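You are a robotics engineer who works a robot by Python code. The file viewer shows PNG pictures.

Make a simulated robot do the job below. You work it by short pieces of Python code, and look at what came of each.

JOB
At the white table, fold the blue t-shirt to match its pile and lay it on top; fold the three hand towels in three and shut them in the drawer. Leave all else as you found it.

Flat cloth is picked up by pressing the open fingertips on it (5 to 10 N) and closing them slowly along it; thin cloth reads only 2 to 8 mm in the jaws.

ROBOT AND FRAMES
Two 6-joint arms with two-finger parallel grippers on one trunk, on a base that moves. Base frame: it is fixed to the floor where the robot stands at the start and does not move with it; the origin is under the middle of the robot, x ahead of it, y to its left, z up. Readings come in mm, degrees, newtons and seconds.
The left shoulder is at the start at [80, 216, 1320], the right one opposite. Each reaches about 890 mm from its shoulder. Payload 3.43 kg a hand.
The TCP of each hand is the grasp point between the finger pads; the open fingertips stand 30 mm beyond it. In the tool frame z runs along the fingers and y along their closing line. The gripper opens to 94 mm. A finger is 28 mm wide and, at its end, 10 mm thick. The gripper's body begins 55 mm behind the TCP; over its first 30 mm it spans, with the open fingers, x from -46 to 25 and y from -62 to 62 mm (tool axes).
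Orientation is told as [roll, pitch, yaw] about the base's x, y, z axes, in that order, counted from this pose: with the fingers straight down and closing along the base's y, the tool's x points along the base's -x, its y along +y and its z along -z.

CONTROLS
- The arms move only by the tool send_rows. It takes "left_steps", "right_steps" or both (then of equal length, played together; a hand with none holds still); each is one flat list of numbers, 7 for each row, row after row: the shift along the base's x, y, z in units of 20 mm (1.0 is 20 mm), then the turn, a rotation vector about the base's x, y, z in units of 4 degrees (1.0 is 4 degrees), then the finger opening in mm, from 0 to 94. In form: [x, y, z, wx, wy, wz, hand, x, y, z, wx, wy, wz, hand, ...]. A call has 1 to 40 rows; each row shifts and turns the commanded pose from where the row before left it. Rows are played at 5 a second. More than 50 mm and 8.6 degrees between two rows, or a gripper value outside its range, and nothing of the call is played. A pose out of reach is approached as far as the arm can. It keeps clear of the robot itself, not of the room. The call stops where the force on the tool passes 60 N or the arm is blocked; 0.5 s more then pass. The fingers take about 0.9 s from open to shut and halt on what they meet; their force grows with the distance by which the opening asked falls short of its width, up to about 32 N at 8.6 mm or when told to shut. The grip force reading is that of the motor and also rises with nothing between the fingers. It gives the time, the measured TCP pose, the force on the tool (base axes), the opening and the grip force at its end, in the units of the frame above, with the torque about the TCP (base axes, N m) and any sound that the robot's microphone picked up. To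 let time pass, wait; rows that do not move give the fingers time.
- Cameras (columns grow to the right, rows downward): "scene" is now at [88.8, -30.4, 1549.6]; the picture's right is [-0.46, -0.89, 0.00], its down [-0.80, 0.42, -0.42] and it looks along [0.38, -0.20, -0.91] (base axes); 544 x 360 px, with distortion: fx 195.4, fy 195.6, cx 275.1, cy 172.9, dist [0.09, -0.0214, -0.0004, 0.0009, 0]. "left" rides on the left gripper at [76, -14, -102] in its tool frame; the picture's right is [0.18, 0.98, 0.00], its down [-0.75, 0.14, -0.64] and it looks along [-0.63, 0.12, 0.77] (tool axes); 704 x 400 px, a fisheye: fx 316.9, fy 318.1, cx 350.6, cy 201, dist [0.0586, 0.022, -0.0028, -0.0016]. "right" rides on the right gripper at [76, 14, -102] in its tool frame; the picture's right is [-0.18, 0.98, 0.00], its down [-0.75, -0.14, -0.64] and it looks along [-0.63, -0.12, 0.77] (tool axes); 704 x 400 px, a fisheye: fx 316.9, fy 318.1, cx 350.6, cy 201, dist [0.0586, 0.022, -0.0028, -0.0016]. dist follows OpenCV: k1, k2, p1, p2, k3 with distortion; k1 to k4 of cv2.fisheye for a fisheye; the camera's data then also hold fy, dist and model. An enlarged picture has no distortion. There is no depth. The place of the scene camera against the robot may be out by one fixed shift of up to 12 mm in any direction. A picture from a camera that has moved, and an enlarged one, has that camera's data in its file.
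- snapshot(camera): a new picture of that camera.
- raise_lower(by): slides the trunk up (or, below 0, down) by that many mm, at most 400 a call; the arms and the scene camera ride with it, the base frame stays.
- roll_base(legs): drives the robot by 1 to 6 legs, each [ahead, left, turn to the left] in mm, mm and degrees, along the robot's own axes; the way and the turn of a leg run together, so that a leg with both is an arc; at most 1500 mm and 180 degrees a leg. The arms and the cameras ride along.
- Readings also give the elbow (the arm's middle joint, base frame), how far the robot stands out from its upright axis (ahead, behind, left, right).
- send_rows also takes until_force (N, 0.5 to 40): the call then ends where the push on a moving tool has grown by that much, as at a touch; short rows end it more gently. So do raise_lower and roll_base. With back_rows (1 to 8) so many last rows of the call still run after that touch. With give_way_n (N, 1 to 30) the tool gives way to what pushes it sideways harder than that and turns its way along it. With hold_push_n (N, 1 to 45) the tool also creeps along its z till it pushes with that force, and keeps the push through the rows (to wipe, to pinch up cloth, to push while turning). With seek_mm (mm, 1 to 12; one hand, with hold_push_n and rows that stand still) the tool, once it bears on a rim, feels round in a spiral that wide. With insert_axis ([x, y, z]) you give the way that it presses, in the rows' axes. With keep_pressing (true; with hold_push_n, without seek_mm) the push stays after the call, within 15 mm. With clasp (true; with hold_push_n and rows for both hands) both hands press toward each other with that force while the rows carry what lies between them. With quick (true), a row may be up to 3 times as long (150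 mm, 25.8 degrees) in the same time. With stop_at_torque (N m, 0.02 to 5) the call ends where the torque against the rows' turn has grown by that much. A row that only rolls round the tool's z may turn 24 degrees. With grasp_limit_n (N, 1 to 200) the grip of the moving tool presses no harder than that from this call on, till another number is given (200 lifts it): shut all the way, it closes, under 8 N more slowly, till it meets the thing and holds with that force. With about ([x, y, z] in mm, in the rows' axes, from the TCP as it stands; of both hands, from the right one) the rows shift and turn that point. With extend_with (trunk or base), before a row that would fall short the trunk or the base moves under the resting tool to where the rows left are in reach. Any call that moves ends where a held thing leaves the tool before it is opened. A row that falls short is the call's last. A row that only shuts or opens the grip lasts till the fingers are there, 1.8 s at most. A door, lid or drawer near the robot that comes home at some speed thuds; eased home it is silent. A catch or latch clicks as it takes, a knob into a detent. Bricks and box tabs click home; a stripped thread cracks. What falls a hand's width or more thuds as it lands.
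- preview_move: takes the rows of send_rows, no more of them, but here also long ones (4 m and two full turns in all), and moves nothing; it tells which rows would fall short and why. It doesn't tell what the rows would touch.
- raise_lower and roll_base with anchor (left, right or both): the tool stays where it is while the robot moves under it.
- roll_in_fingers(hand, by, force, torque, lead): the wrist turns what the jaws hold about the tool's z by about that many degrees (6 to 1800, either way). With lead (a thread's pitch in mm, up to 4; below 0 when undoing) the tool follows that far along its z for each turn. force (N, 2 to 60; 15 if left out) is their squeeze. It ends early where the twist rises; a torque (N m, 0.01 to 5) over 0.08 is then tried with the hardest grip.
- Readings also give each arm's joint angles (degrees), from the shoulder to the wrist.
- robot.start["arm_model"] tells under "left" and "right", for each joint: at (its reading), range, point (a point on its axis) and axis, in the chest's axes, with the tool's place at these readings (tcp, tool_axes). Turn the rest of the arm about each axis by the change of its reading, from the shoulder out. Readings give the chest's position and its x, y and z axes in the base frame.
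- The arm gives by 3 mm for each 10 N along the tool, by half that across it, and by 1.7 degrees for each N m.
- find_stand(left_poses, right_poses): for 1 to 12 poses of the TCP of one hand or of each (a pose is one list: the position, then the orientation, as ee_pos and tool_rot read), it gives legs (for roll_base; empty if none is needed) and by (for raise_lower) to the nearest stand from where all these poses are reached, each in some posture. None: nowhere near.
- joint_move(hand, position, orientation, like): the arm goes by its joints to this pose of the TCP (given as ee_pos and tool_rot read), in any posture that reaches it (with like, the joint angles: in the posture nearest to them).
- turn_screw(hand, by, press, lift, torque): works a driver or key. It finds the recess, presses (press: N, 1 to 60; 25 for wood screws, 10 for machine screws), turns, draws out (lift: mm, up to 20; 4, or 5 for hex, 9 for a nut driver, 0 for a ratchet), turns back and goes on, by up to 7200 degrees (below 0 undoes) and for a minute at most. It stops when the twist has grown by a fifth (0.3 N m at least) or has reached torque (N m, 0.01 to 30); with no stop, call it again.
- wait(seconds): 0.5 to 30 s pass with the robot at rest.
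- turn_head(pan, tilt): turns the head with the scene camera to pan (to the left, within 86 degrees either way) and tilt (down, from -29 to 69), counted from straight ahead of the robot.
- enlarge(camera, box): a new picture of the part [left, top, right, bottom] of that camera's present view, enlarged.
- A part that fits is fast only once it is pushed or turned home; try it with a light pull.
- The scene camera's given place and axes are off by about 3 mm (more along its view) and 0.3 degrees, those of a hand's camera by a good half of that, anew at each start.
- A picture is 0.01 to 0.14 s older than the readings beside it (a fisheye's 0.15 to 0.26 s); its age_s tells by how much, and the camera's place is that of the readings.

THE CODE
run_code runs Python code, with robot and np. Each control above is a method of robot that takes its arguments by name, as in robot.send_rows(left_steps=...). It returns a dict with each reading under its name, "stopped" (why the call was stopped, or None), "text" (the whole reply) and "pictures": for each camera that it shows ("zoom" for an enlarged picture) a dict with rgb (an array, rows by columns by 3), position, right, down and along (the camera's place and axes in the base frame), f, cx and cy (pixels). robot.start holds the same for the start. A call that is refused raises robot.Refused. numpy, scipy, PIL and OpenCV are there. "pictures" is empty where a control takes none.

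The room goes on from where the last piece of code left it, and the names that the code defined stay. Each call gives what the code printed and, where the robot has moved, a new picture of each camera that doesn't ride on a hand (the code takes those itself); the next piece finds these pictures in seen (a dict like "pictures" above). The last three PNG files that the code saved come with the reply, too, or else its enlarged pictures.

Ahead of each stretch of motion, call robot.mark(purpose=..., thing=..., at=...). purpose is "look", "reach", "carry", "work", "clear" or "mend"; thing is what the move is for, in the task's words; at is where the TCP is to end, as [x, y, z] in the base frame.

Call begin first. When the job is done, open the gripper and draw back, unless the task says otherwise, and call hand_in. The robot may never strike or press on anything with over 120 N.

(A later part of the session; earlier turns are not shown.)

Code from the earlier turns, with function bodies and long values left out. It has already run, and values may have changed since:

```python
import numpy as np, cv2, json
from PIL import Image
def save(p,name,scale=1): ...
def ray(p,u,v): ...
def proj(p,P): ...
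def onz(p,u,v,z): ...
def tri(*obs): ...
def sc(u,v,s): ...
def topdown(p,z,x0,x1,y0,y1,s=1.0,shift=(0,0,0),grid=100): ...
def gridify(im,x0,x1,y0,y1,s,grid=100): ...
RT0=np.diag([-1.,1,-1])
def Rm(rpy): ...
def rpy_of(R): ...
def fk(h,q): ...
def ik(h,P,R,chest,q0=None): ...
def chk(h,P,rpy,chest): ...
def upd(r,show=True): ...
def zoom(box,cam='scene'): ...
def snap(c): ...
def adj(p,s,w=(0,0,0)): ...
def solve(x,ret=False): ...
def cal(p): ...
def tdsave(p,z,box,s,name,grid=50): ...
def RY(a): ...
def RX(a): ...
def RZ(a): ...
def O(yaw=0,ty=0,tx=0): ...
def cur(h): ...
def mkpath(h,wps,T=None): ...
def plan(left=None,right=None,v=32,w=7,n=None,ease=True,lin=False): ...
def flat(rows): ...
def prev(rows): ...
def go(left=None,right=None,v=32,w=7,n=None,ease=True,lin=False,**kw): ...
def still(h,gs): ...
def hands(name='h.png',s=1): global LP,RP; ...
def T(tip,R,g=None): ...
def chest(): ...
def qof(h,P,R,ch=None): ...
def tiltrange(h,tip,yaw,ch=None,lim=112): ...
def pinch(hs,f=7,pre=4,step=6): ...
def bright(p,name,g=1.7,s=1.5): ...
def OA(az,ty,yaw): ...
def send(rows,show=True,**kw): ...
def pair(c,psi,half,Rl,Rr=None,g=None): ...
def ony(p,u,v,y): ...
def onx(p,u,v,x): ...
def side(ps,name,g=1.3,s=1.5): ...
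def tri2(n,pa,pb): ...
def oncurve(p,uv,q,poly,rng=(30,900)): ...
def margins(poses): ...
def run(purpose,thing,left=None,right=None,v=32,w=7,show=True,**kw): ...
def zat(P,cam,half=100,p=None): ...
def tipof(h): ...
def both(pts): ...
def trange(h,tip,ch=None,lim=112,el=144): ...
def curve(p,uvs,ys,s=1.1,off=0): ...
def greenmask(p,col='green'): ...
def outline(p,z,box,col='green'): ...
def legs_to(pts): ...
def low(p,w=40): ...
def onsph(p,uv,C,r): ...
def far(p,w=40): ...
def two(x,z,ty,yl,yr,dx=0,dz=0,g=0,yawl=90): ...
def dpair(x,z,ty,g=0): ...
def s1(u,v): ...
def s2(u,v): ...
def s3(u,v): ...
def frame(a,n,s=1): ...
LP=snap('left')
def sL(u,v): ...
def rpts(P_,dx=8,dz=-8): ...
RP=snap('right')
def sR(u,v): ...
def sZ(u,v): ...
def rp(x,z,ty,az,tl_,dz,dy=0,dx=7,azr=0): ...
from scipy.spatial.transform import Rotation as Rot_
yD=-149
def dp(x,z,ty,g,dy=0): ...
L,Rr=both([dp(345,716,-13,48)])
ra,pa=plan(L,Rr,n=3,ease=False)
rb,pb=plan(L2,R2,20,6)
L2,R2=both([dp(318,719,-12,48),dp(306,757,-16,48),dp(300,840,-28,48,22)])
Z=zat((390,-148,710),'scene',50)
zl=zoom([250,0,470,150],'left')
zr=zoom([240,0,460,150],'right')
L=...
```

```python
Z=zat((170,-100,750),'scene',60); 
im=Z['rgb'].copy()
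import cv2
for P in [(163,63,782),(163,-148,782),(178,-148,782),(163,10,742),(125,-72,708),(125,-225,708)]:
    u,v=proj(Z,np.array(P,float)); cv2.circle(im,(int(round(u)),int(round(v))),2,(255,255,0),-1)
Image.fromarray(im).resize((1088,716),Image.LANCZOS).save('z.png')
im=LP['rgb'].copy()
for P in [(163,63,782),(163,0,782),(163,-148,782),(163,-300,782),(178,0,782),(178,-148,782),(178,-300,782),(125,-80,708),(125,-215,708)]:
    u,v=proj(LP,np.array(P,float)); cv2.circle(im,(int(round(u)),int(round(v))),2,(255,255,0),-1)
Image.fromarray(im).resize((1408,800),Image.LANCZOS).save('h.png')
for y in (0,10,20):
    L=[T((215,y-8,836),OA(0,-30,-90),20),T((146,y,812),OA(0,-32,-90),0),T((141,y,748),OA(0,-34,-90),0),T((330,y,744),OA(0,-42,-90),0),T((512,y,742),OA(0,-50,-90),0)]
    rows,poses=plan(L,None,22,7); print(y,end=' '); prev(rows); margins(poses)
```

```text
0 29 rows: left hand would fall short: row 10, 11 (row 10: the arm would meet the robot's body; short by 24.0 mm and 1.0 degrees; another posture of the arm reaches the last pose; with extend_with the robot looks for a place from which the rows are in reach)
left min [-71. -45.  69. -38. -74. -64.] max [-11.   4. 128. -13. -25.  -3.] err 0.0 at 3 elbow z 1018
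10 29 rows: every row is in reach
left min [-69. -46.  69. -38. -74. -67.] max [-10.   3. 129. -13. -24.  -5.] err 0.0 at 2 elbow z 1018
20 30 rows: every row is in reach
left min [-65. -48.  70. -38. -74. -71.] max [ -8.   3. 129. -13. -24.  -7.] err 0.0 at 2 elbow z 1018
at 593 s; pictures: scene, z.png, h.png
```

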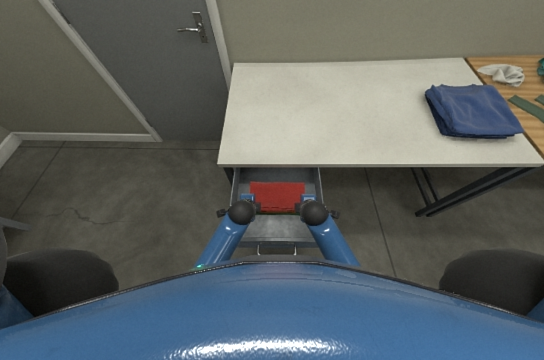

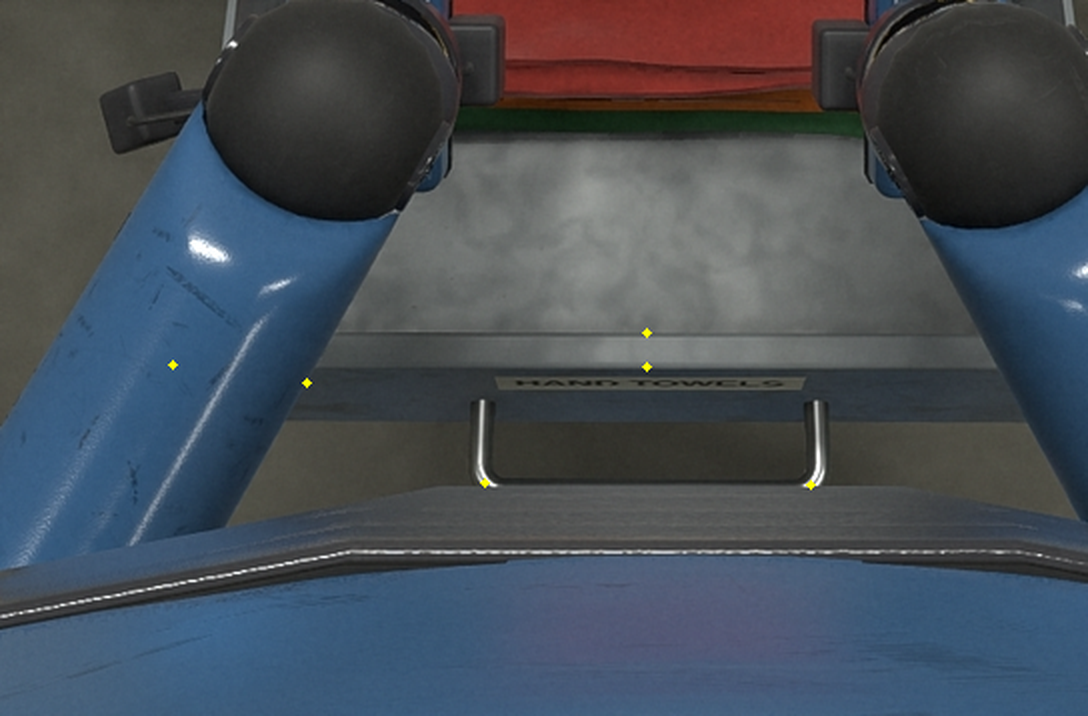

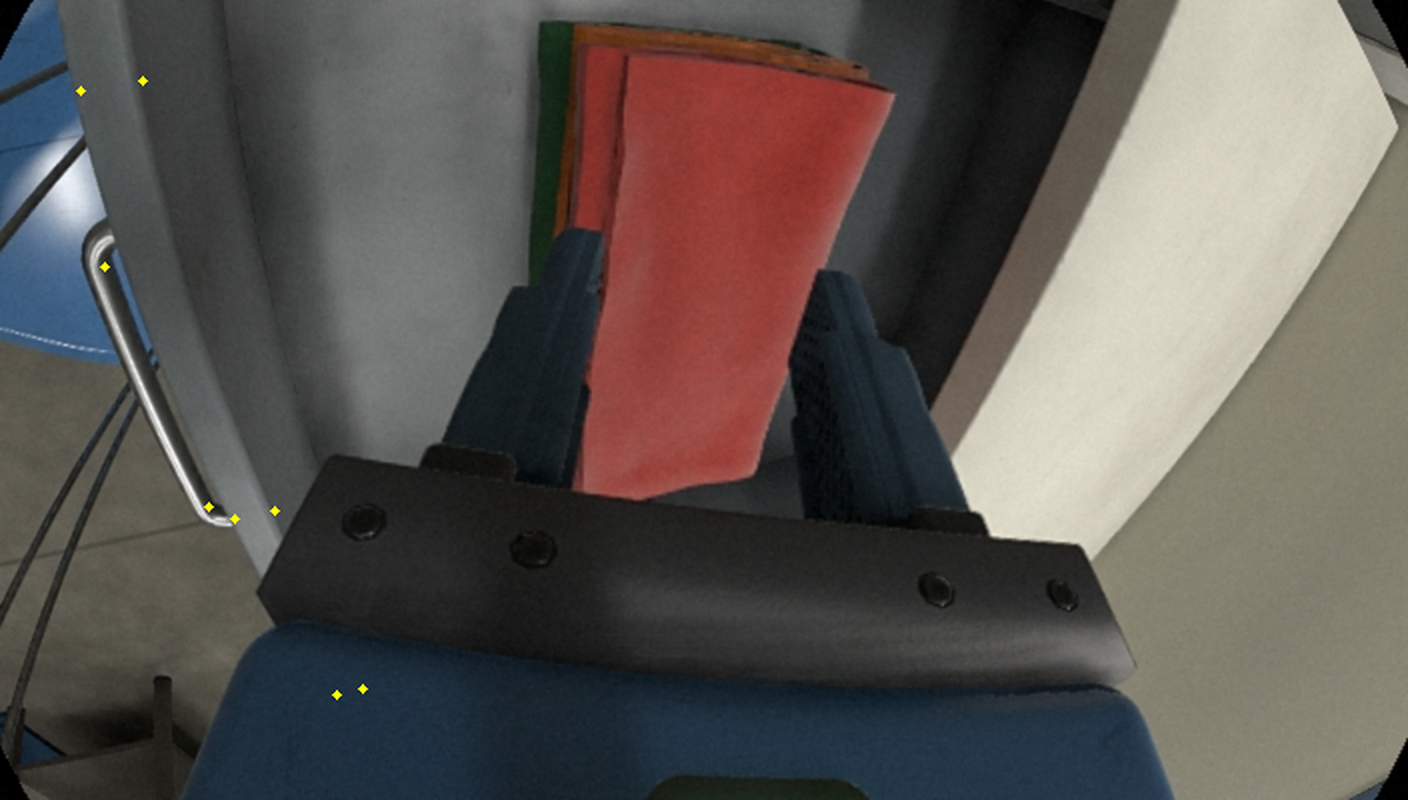

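```python
y=21
L=[T((215,y-10,838),OA(0,-30,-90),20),T((146,y,812),OA(0,-32,-90),0),T((141,y,750),OA(0,-34,-90),0)]
r=run('reach','drawer',L,None,26,7)
hands(s=1.1); print(tipof('left'))
```

```text
11 rows: every row is in reach
t 596.4 stop=None base [-92.4, -144.9, 0.4] chest z 1382
  left [123.7, 20.1, 774.9] [33.9, 0.0, -89.9] F[-0.2, -0.1, 3.1] w 0.0 g 25.0
  right [285.3, -256.1, 866.9] [-28.0, 0.1, 89.7] F[-1.8, 3.2, 0.9] w 47.6 g 0.2 
  >> left joints allow a turn about the tool's z of: [160.0, -100.0]
[140.43232778  20.12920345 749.99963145]
at 596 s; pictures: scene, h.png
```

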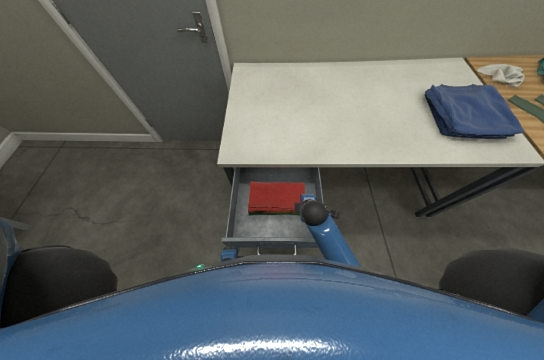

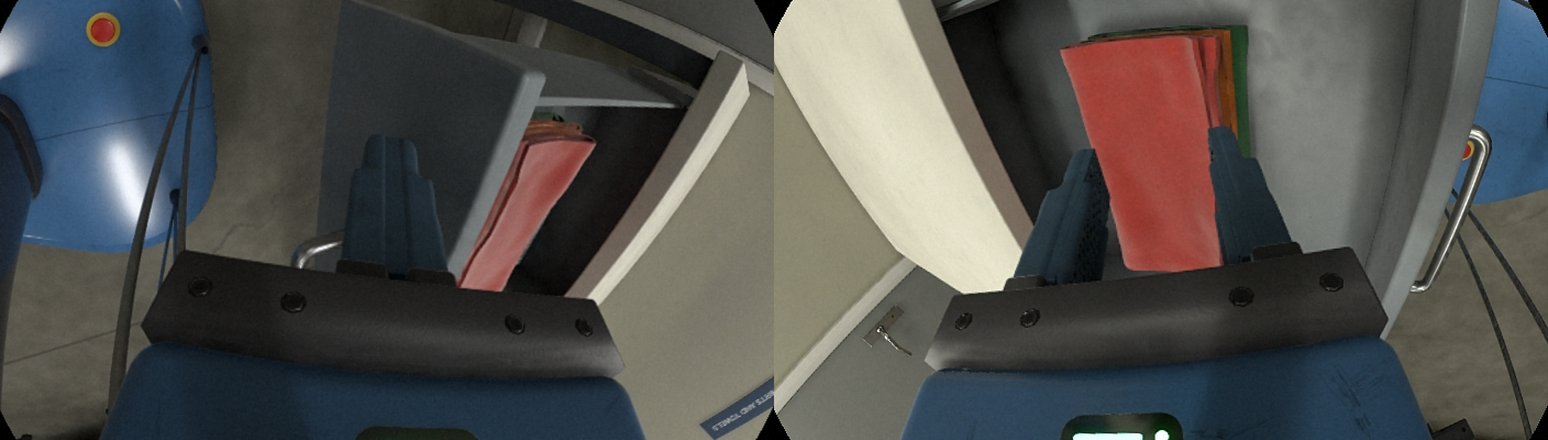

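```python
d=[7,7,8,12,17]+[21]*12+[16,12,8,5]
xs=140.4+np.cumsum(d); print(xs[-1])
p0,R0=cur('left')[0],cur('left')[1]
P=[p0]; Rm=[R0]
for x in xs:
    f=np.clip((x-160)/(490-160),0,1); t_=T((x,20,750-6*f),OA(0,-34-16*f,-90),0); P.append(t_[0]); Rm.append(t_[1])
P=np.array(P); Rq=Rot_.from_matrix(np.array(Rm))
rows={'left':np.c_[np.diff(P,axis=0)/20,np.degrees((Rq[1:]*Rq[:-1].inv()).as_rotvec())/4,np.zeros(len(d))]}
t=prev(rows)
if 'every row' in t:
    robot.mark(purpose='work',thing='drawer',at=[float(v) for v in P[-1]])
    r=send(rows)
    hands(s=1.1); print(tipof('left'))
    Z=zat((500,-148,750),'scene',70); save(Z,'z.png',1.5)
```

```text
484.4
21 rows: every row is in reach
t 600.9 stop=None base [-92.4, -144.9, 0.4] chest z 1382
  left [461.2, 20.3, 763.6] [49.9, -0.2, -89.8] F[-2.9, 1.2, 3.1] w 0.0 g 25.0
  right [285.0, -256.2, 867.1] [-28.1, 0.0, 89.7] F[-1.6, 2.1, 1.3] w 47.6 g 0.1 
  >> left joints allow a turn about the tool's z of: [100.0, -240.0]
Traceback (most recent call last):
  File "code242", line 13, in <module>
    hands(s=1.1); print(tipof('left'))
                        ~~~~~^^^^^^^^
  File "code108", line 2, in tipof
    P,R=cur(h); return P+30*R[:,2]
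        ~~~^^^
  File "code13", line 8, in cur
    def cur(h): return np.array(ST[h+'_ee_pos'],float), Rm(ST[h+'_tool_rot'])
                                                        ~~^^^^^^^^^^^^^^^^^^^
TypeError: 'list' object is not callable
at 601 s; pictures: scene, h.png
```

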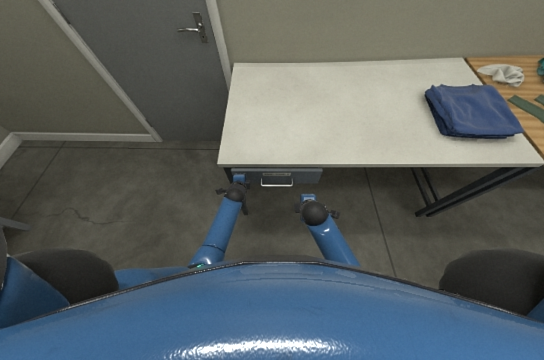

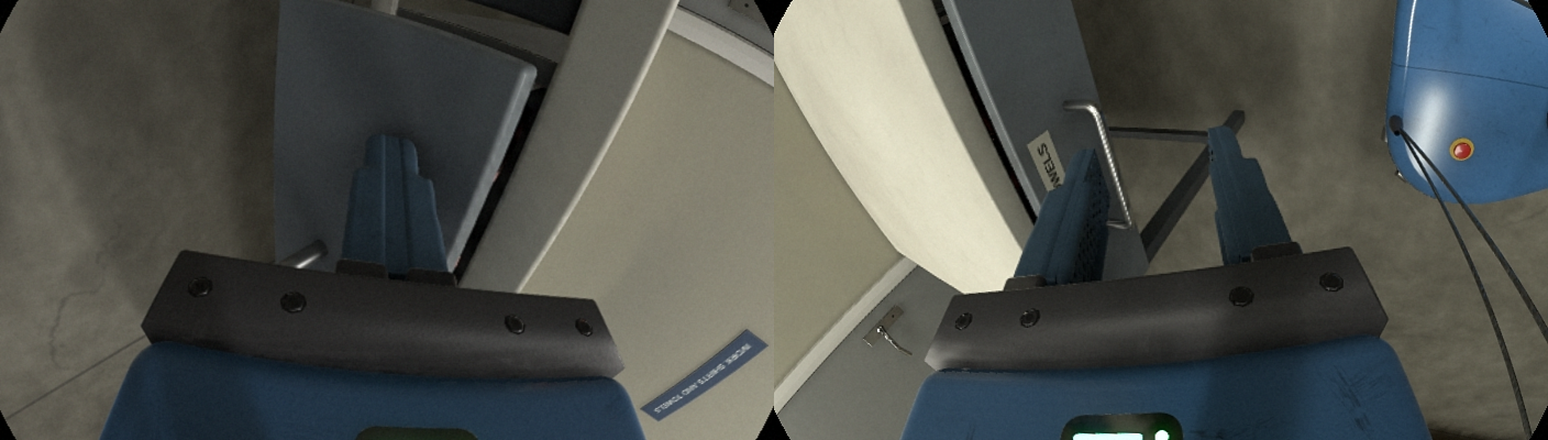

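```python
def Rm(e): return Rot_.from_euler('xyz',e,degrees=True).as_matrix()@RT0
print(np.abs(cur('left')[1]-OA(0,-50,-90)).max(), tipof('left'))
rows={'left':np.array([[0.2,0,0,0,0,0,0]]*4+[[0.13,0,0,0,0,0,0]]*7)}
robot.mark(purpose='work',thing='drawer',at=[482.,20.,764.])
r=send(rows,until_force=8)
print(r['text'].split('left_ee_pos')[0]); print([l for l in r['text'].split('\n') if 'sound' in l or 'heard' in l])
hands(s=1.1); print(tipof('left'))
Z=zat((500,-148,750),'scene',70); save(Z,'z.png',1.5)
```

```text
0.0049184687634518665 [484.14773768  20.3126503  744.27640883]
t 603.1 stop=stopped in row 8 (left hand): the force on the tool changed by as much as was asked; the commanded pose now lies on the row's line, as far along as the tool got base [-92.2, -144.9, 0.4] chest z 1382
  left [480.3, 20.4, 763.8] [49.7, -0.2, -89.8] F[-2.8, 0.9, 1.4] w 0.0 g 24.7
  right [284.7, -256.2, 867.2] [-28.1, 0.0, 89.7] F[-0.6, 3.3, 2.8] w 47.6 g 0.1 
  >> left joints allow a turn about the tool's z of: [100.0, -240.0] heard: thud stopped in row 8 (left hand): the force on the tool changed by as much as was asked; the commanded pose now lies on the row's line, as far along as the tool got
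time: 603.1

['heard: thud']
[503.18014692  20.41213516 744.39642483]
at 603 s; pictures: scene, h.png, z.png
```

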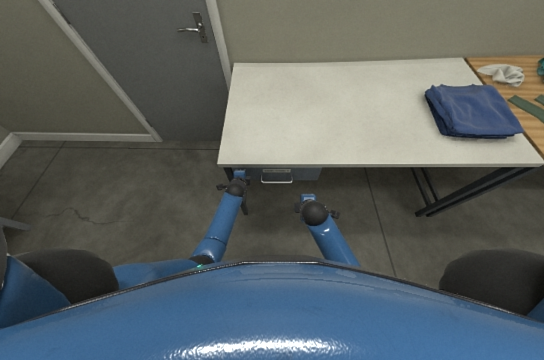

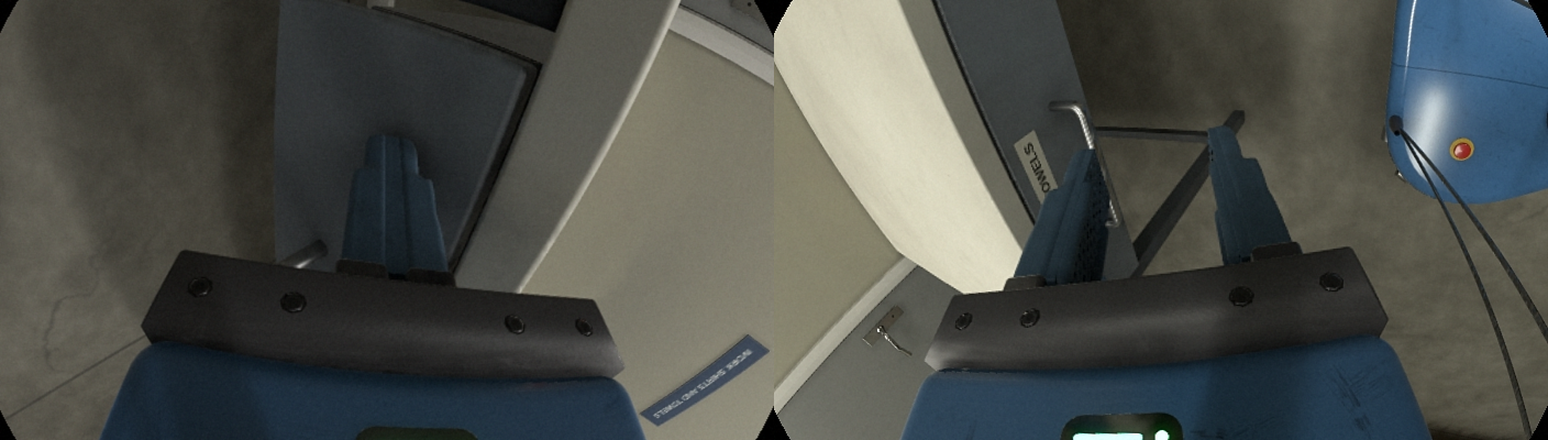

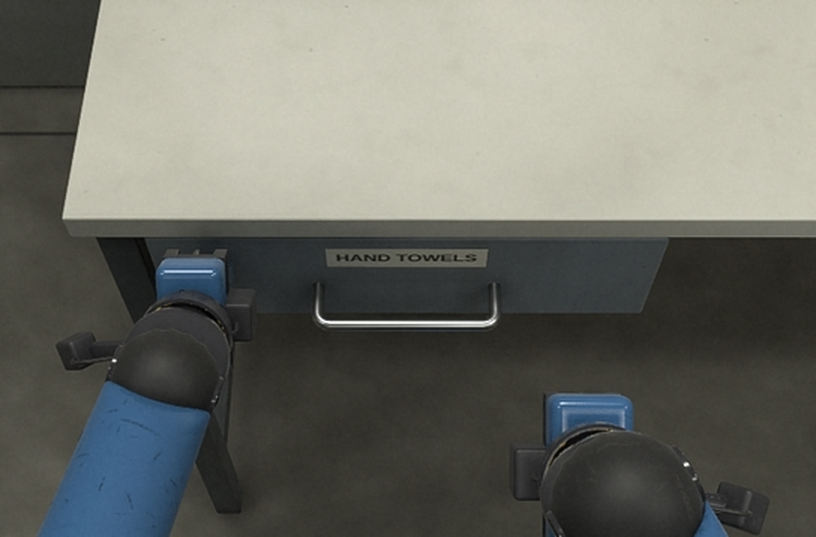

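```python
r=run('clear','drawer',[T((440,18,770),OA(0,-45,-90),14),T((310,5,840),OA(0,-30,-90),60)],None,30,7)
Z=zat((500,-148,750),'scene',50); save(Z,'z.png',1.5)
im=Z['rgb'].copy()
for P in [(472.5,-90,708),(472.5,-148,708),(472.5,-205,708)]:
    u,v=proj(Z,np.array(P,float)); cv2.circle(im,(int(round(u)),int(round(v))),1,(255,0,0),-1)
Image.fromarray(im).resize((1088,716),Image.LANCZOS).save('z.png')
Z2=zat((815,-1110,880),'scene',70); save(Z2,'p.png',2)
hands(s=1.1)
```

```text
9 rows: every row is in reach
t 605.4 stop=None base [-92.4, -144.9, 0.4] chest z 1382
  left [295.8, 4.6, 865.4] [30.2, 0.2, -90.3] F[0.3, 1.1, 1.2] w 60.0 g 0.0
  right [285.4, -256.1, 866.9] [-28.0, 0.1, 89.7] F[-2.5, 2.0, 2.1] w 47.6 g 0.1 
  >> left joints allow a turn about the tool's z of: [100.0, -240.0]
at 605 s; pictures: scene, z.png, p.png, h.png
```

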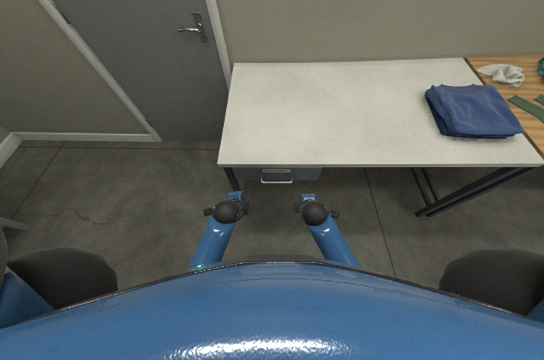

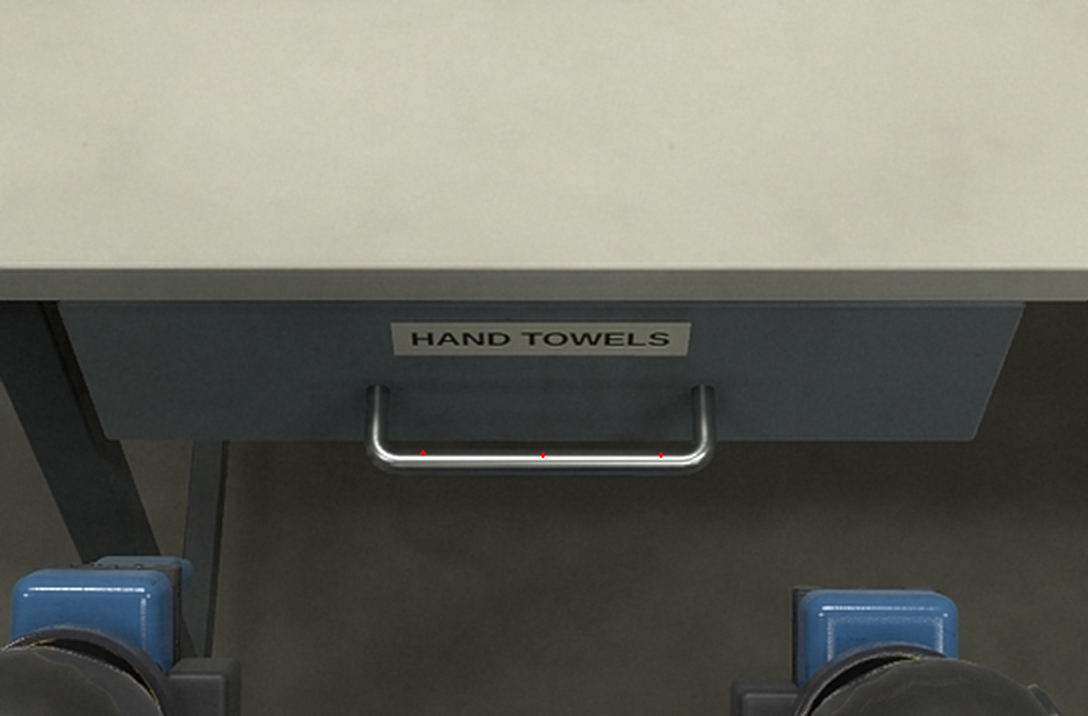

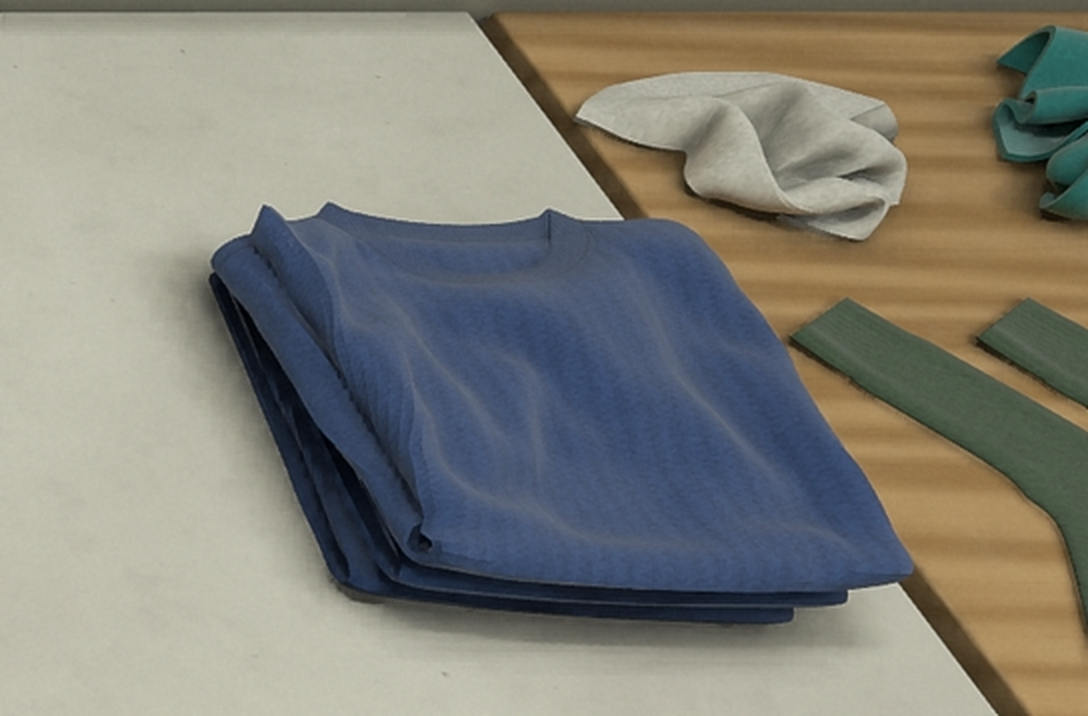

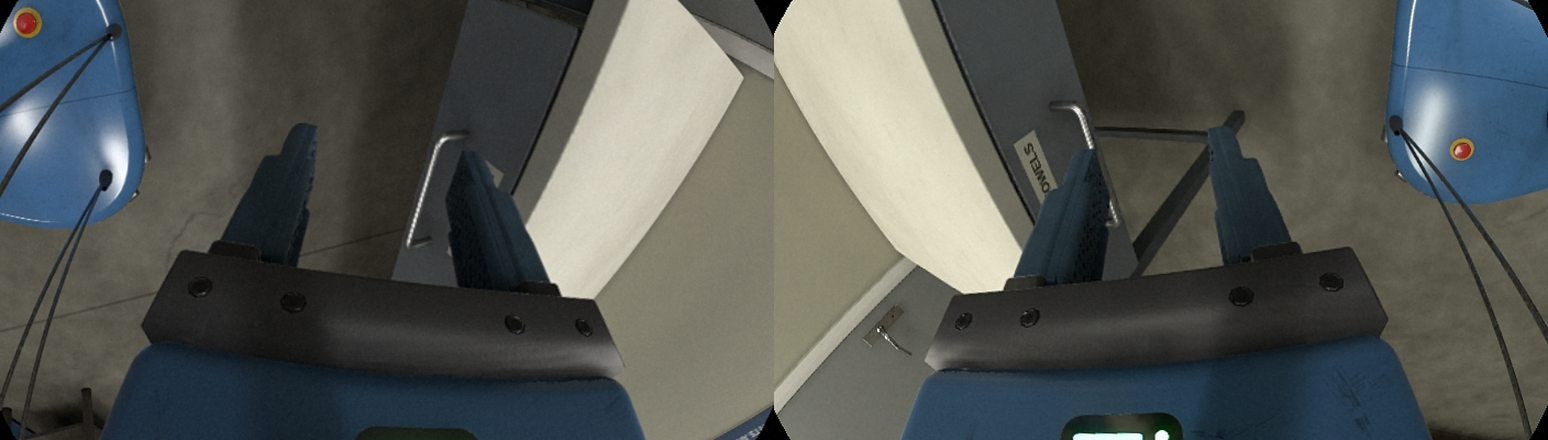

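```python
def plane(p,a,b):
    o,d1=ray(p,*a); _,d2=ray(p,*b); n=np.cross(d1,d2); n/=np.linalg.norm(n); return n,n@o
pl=[plane(Z,sc(420,461,2),sc(660,461,2)),plane(LP,sc(433,160,1.1),sc(413,232,1.1)),plane(RP,sc(1085-774.4,122,1.1),sc(1113-774.4,208,1.1))]
A=np.array([[n[0],n[2]] for n,c in pl]); b=np.array([c+148*n[1] for n,c in pl])
print(np.linalg.lstsq(A,b,rcond=None)[0].round(1), 'closed at the start: x 472.5')
```

```text
[466.6 711.3] closed at the start: x 472.5
at 605 s; pictures: none, as the robot has not moved
```

```python
zl=zoom([340,90,500,250],'left'); zr=zoom([190,70,350,230],'right')
ims=[]
for p in (zl,zr):
    im=np.clip(p['rgb'].astype(float)*1.6,0,255).astype(np.uint8).copy(); ims.append(im)
Image.fromarray(np.concatenate(ims,1)).save('s.png'); print(ims[0].shape)
Z=zat((500,-148,735),'scene',30); save(Z,'z.png',2)
```

```text
(704, 704, 3)
at 605 s; pictures: s.png, z.png
```

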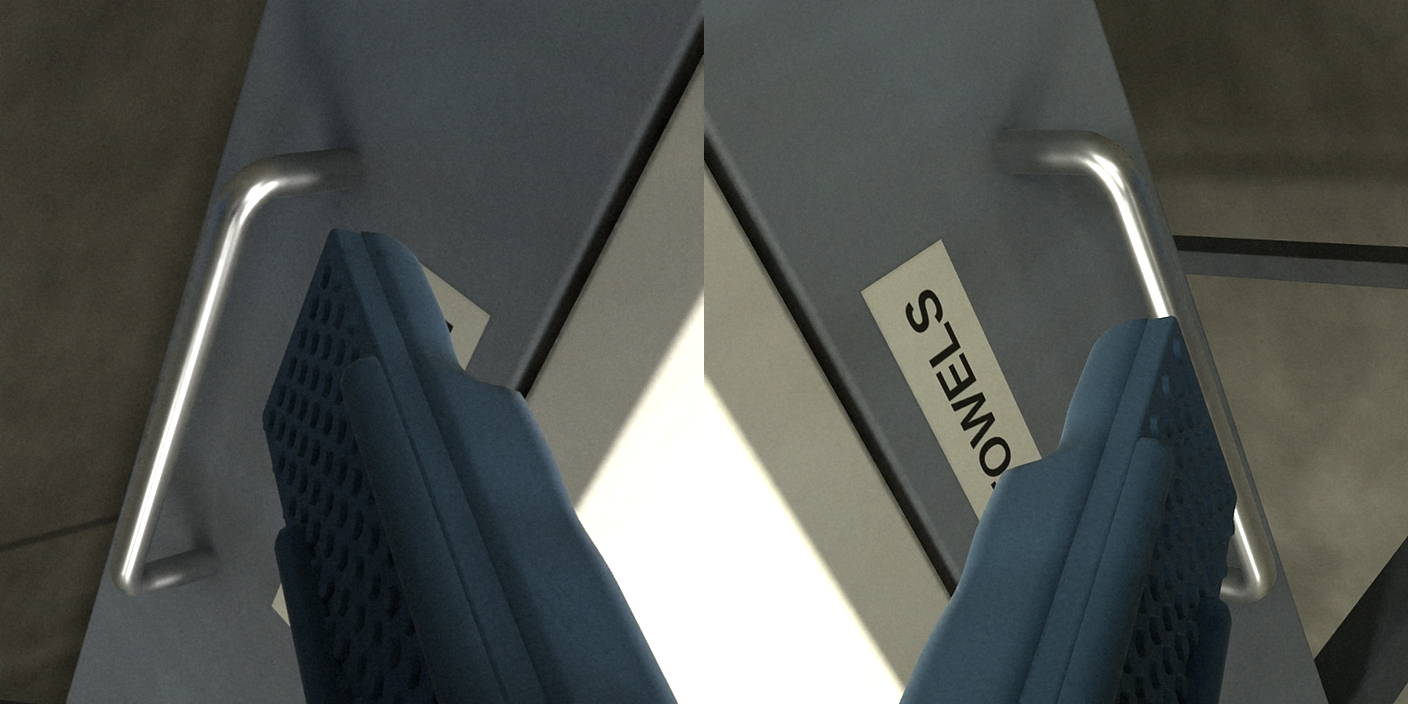

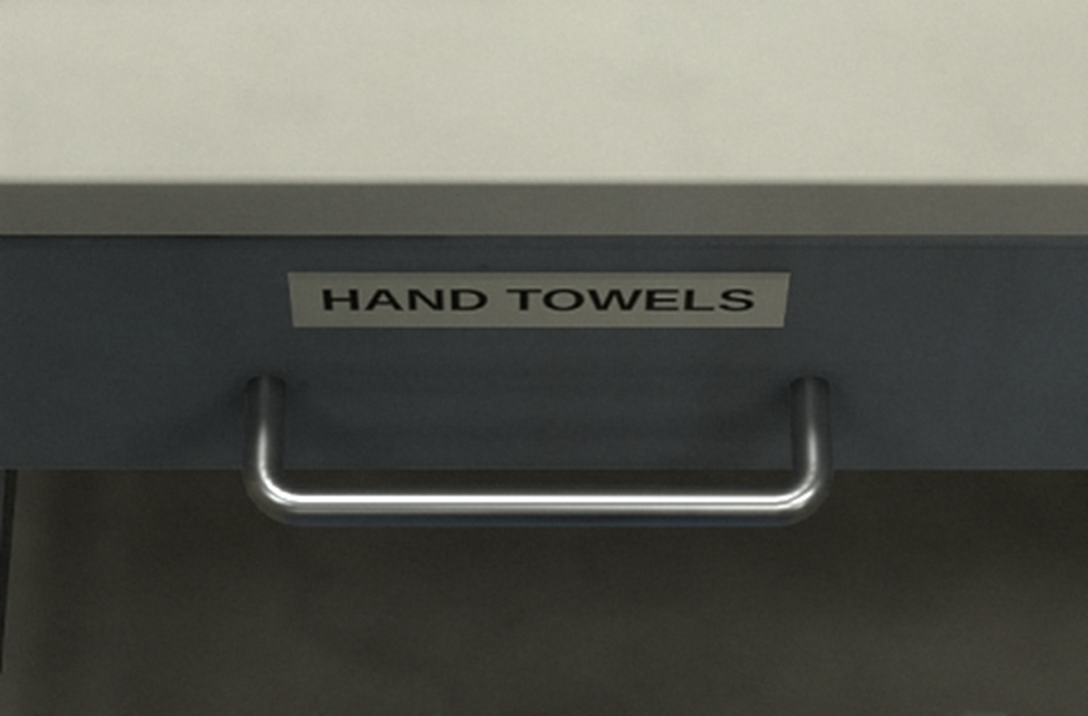

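```python
print('label TL',tri((zl,490,316),(Z,*sc(288,272,2))))
print('label TR',tri((zr,860-704,291),(Z,*sc(790,272,2)),(zl,271,606)))
print('label BR',tri((zr,941-704,239),(Z,*sc(784,327,2))))
print('table edge',onz(Z,*sc(540,182,2),820.3).round(1))
```

```text
label TL (array([507.9, -77.3, 771.6]), [0.5, 0.5])
label TR (array([ 513.1, -214.6,  756.1]), [11.0, 5.3, 14.0])
label BR (array([ 505.9, -216.8,  744.2]), [0.5, 0.5])
table edge [ 506.2 -147.7  820.3]
at 605 s; pictures: none, as the robot has not moved
```

Request:
hand_in()

```text
Handed in.
```

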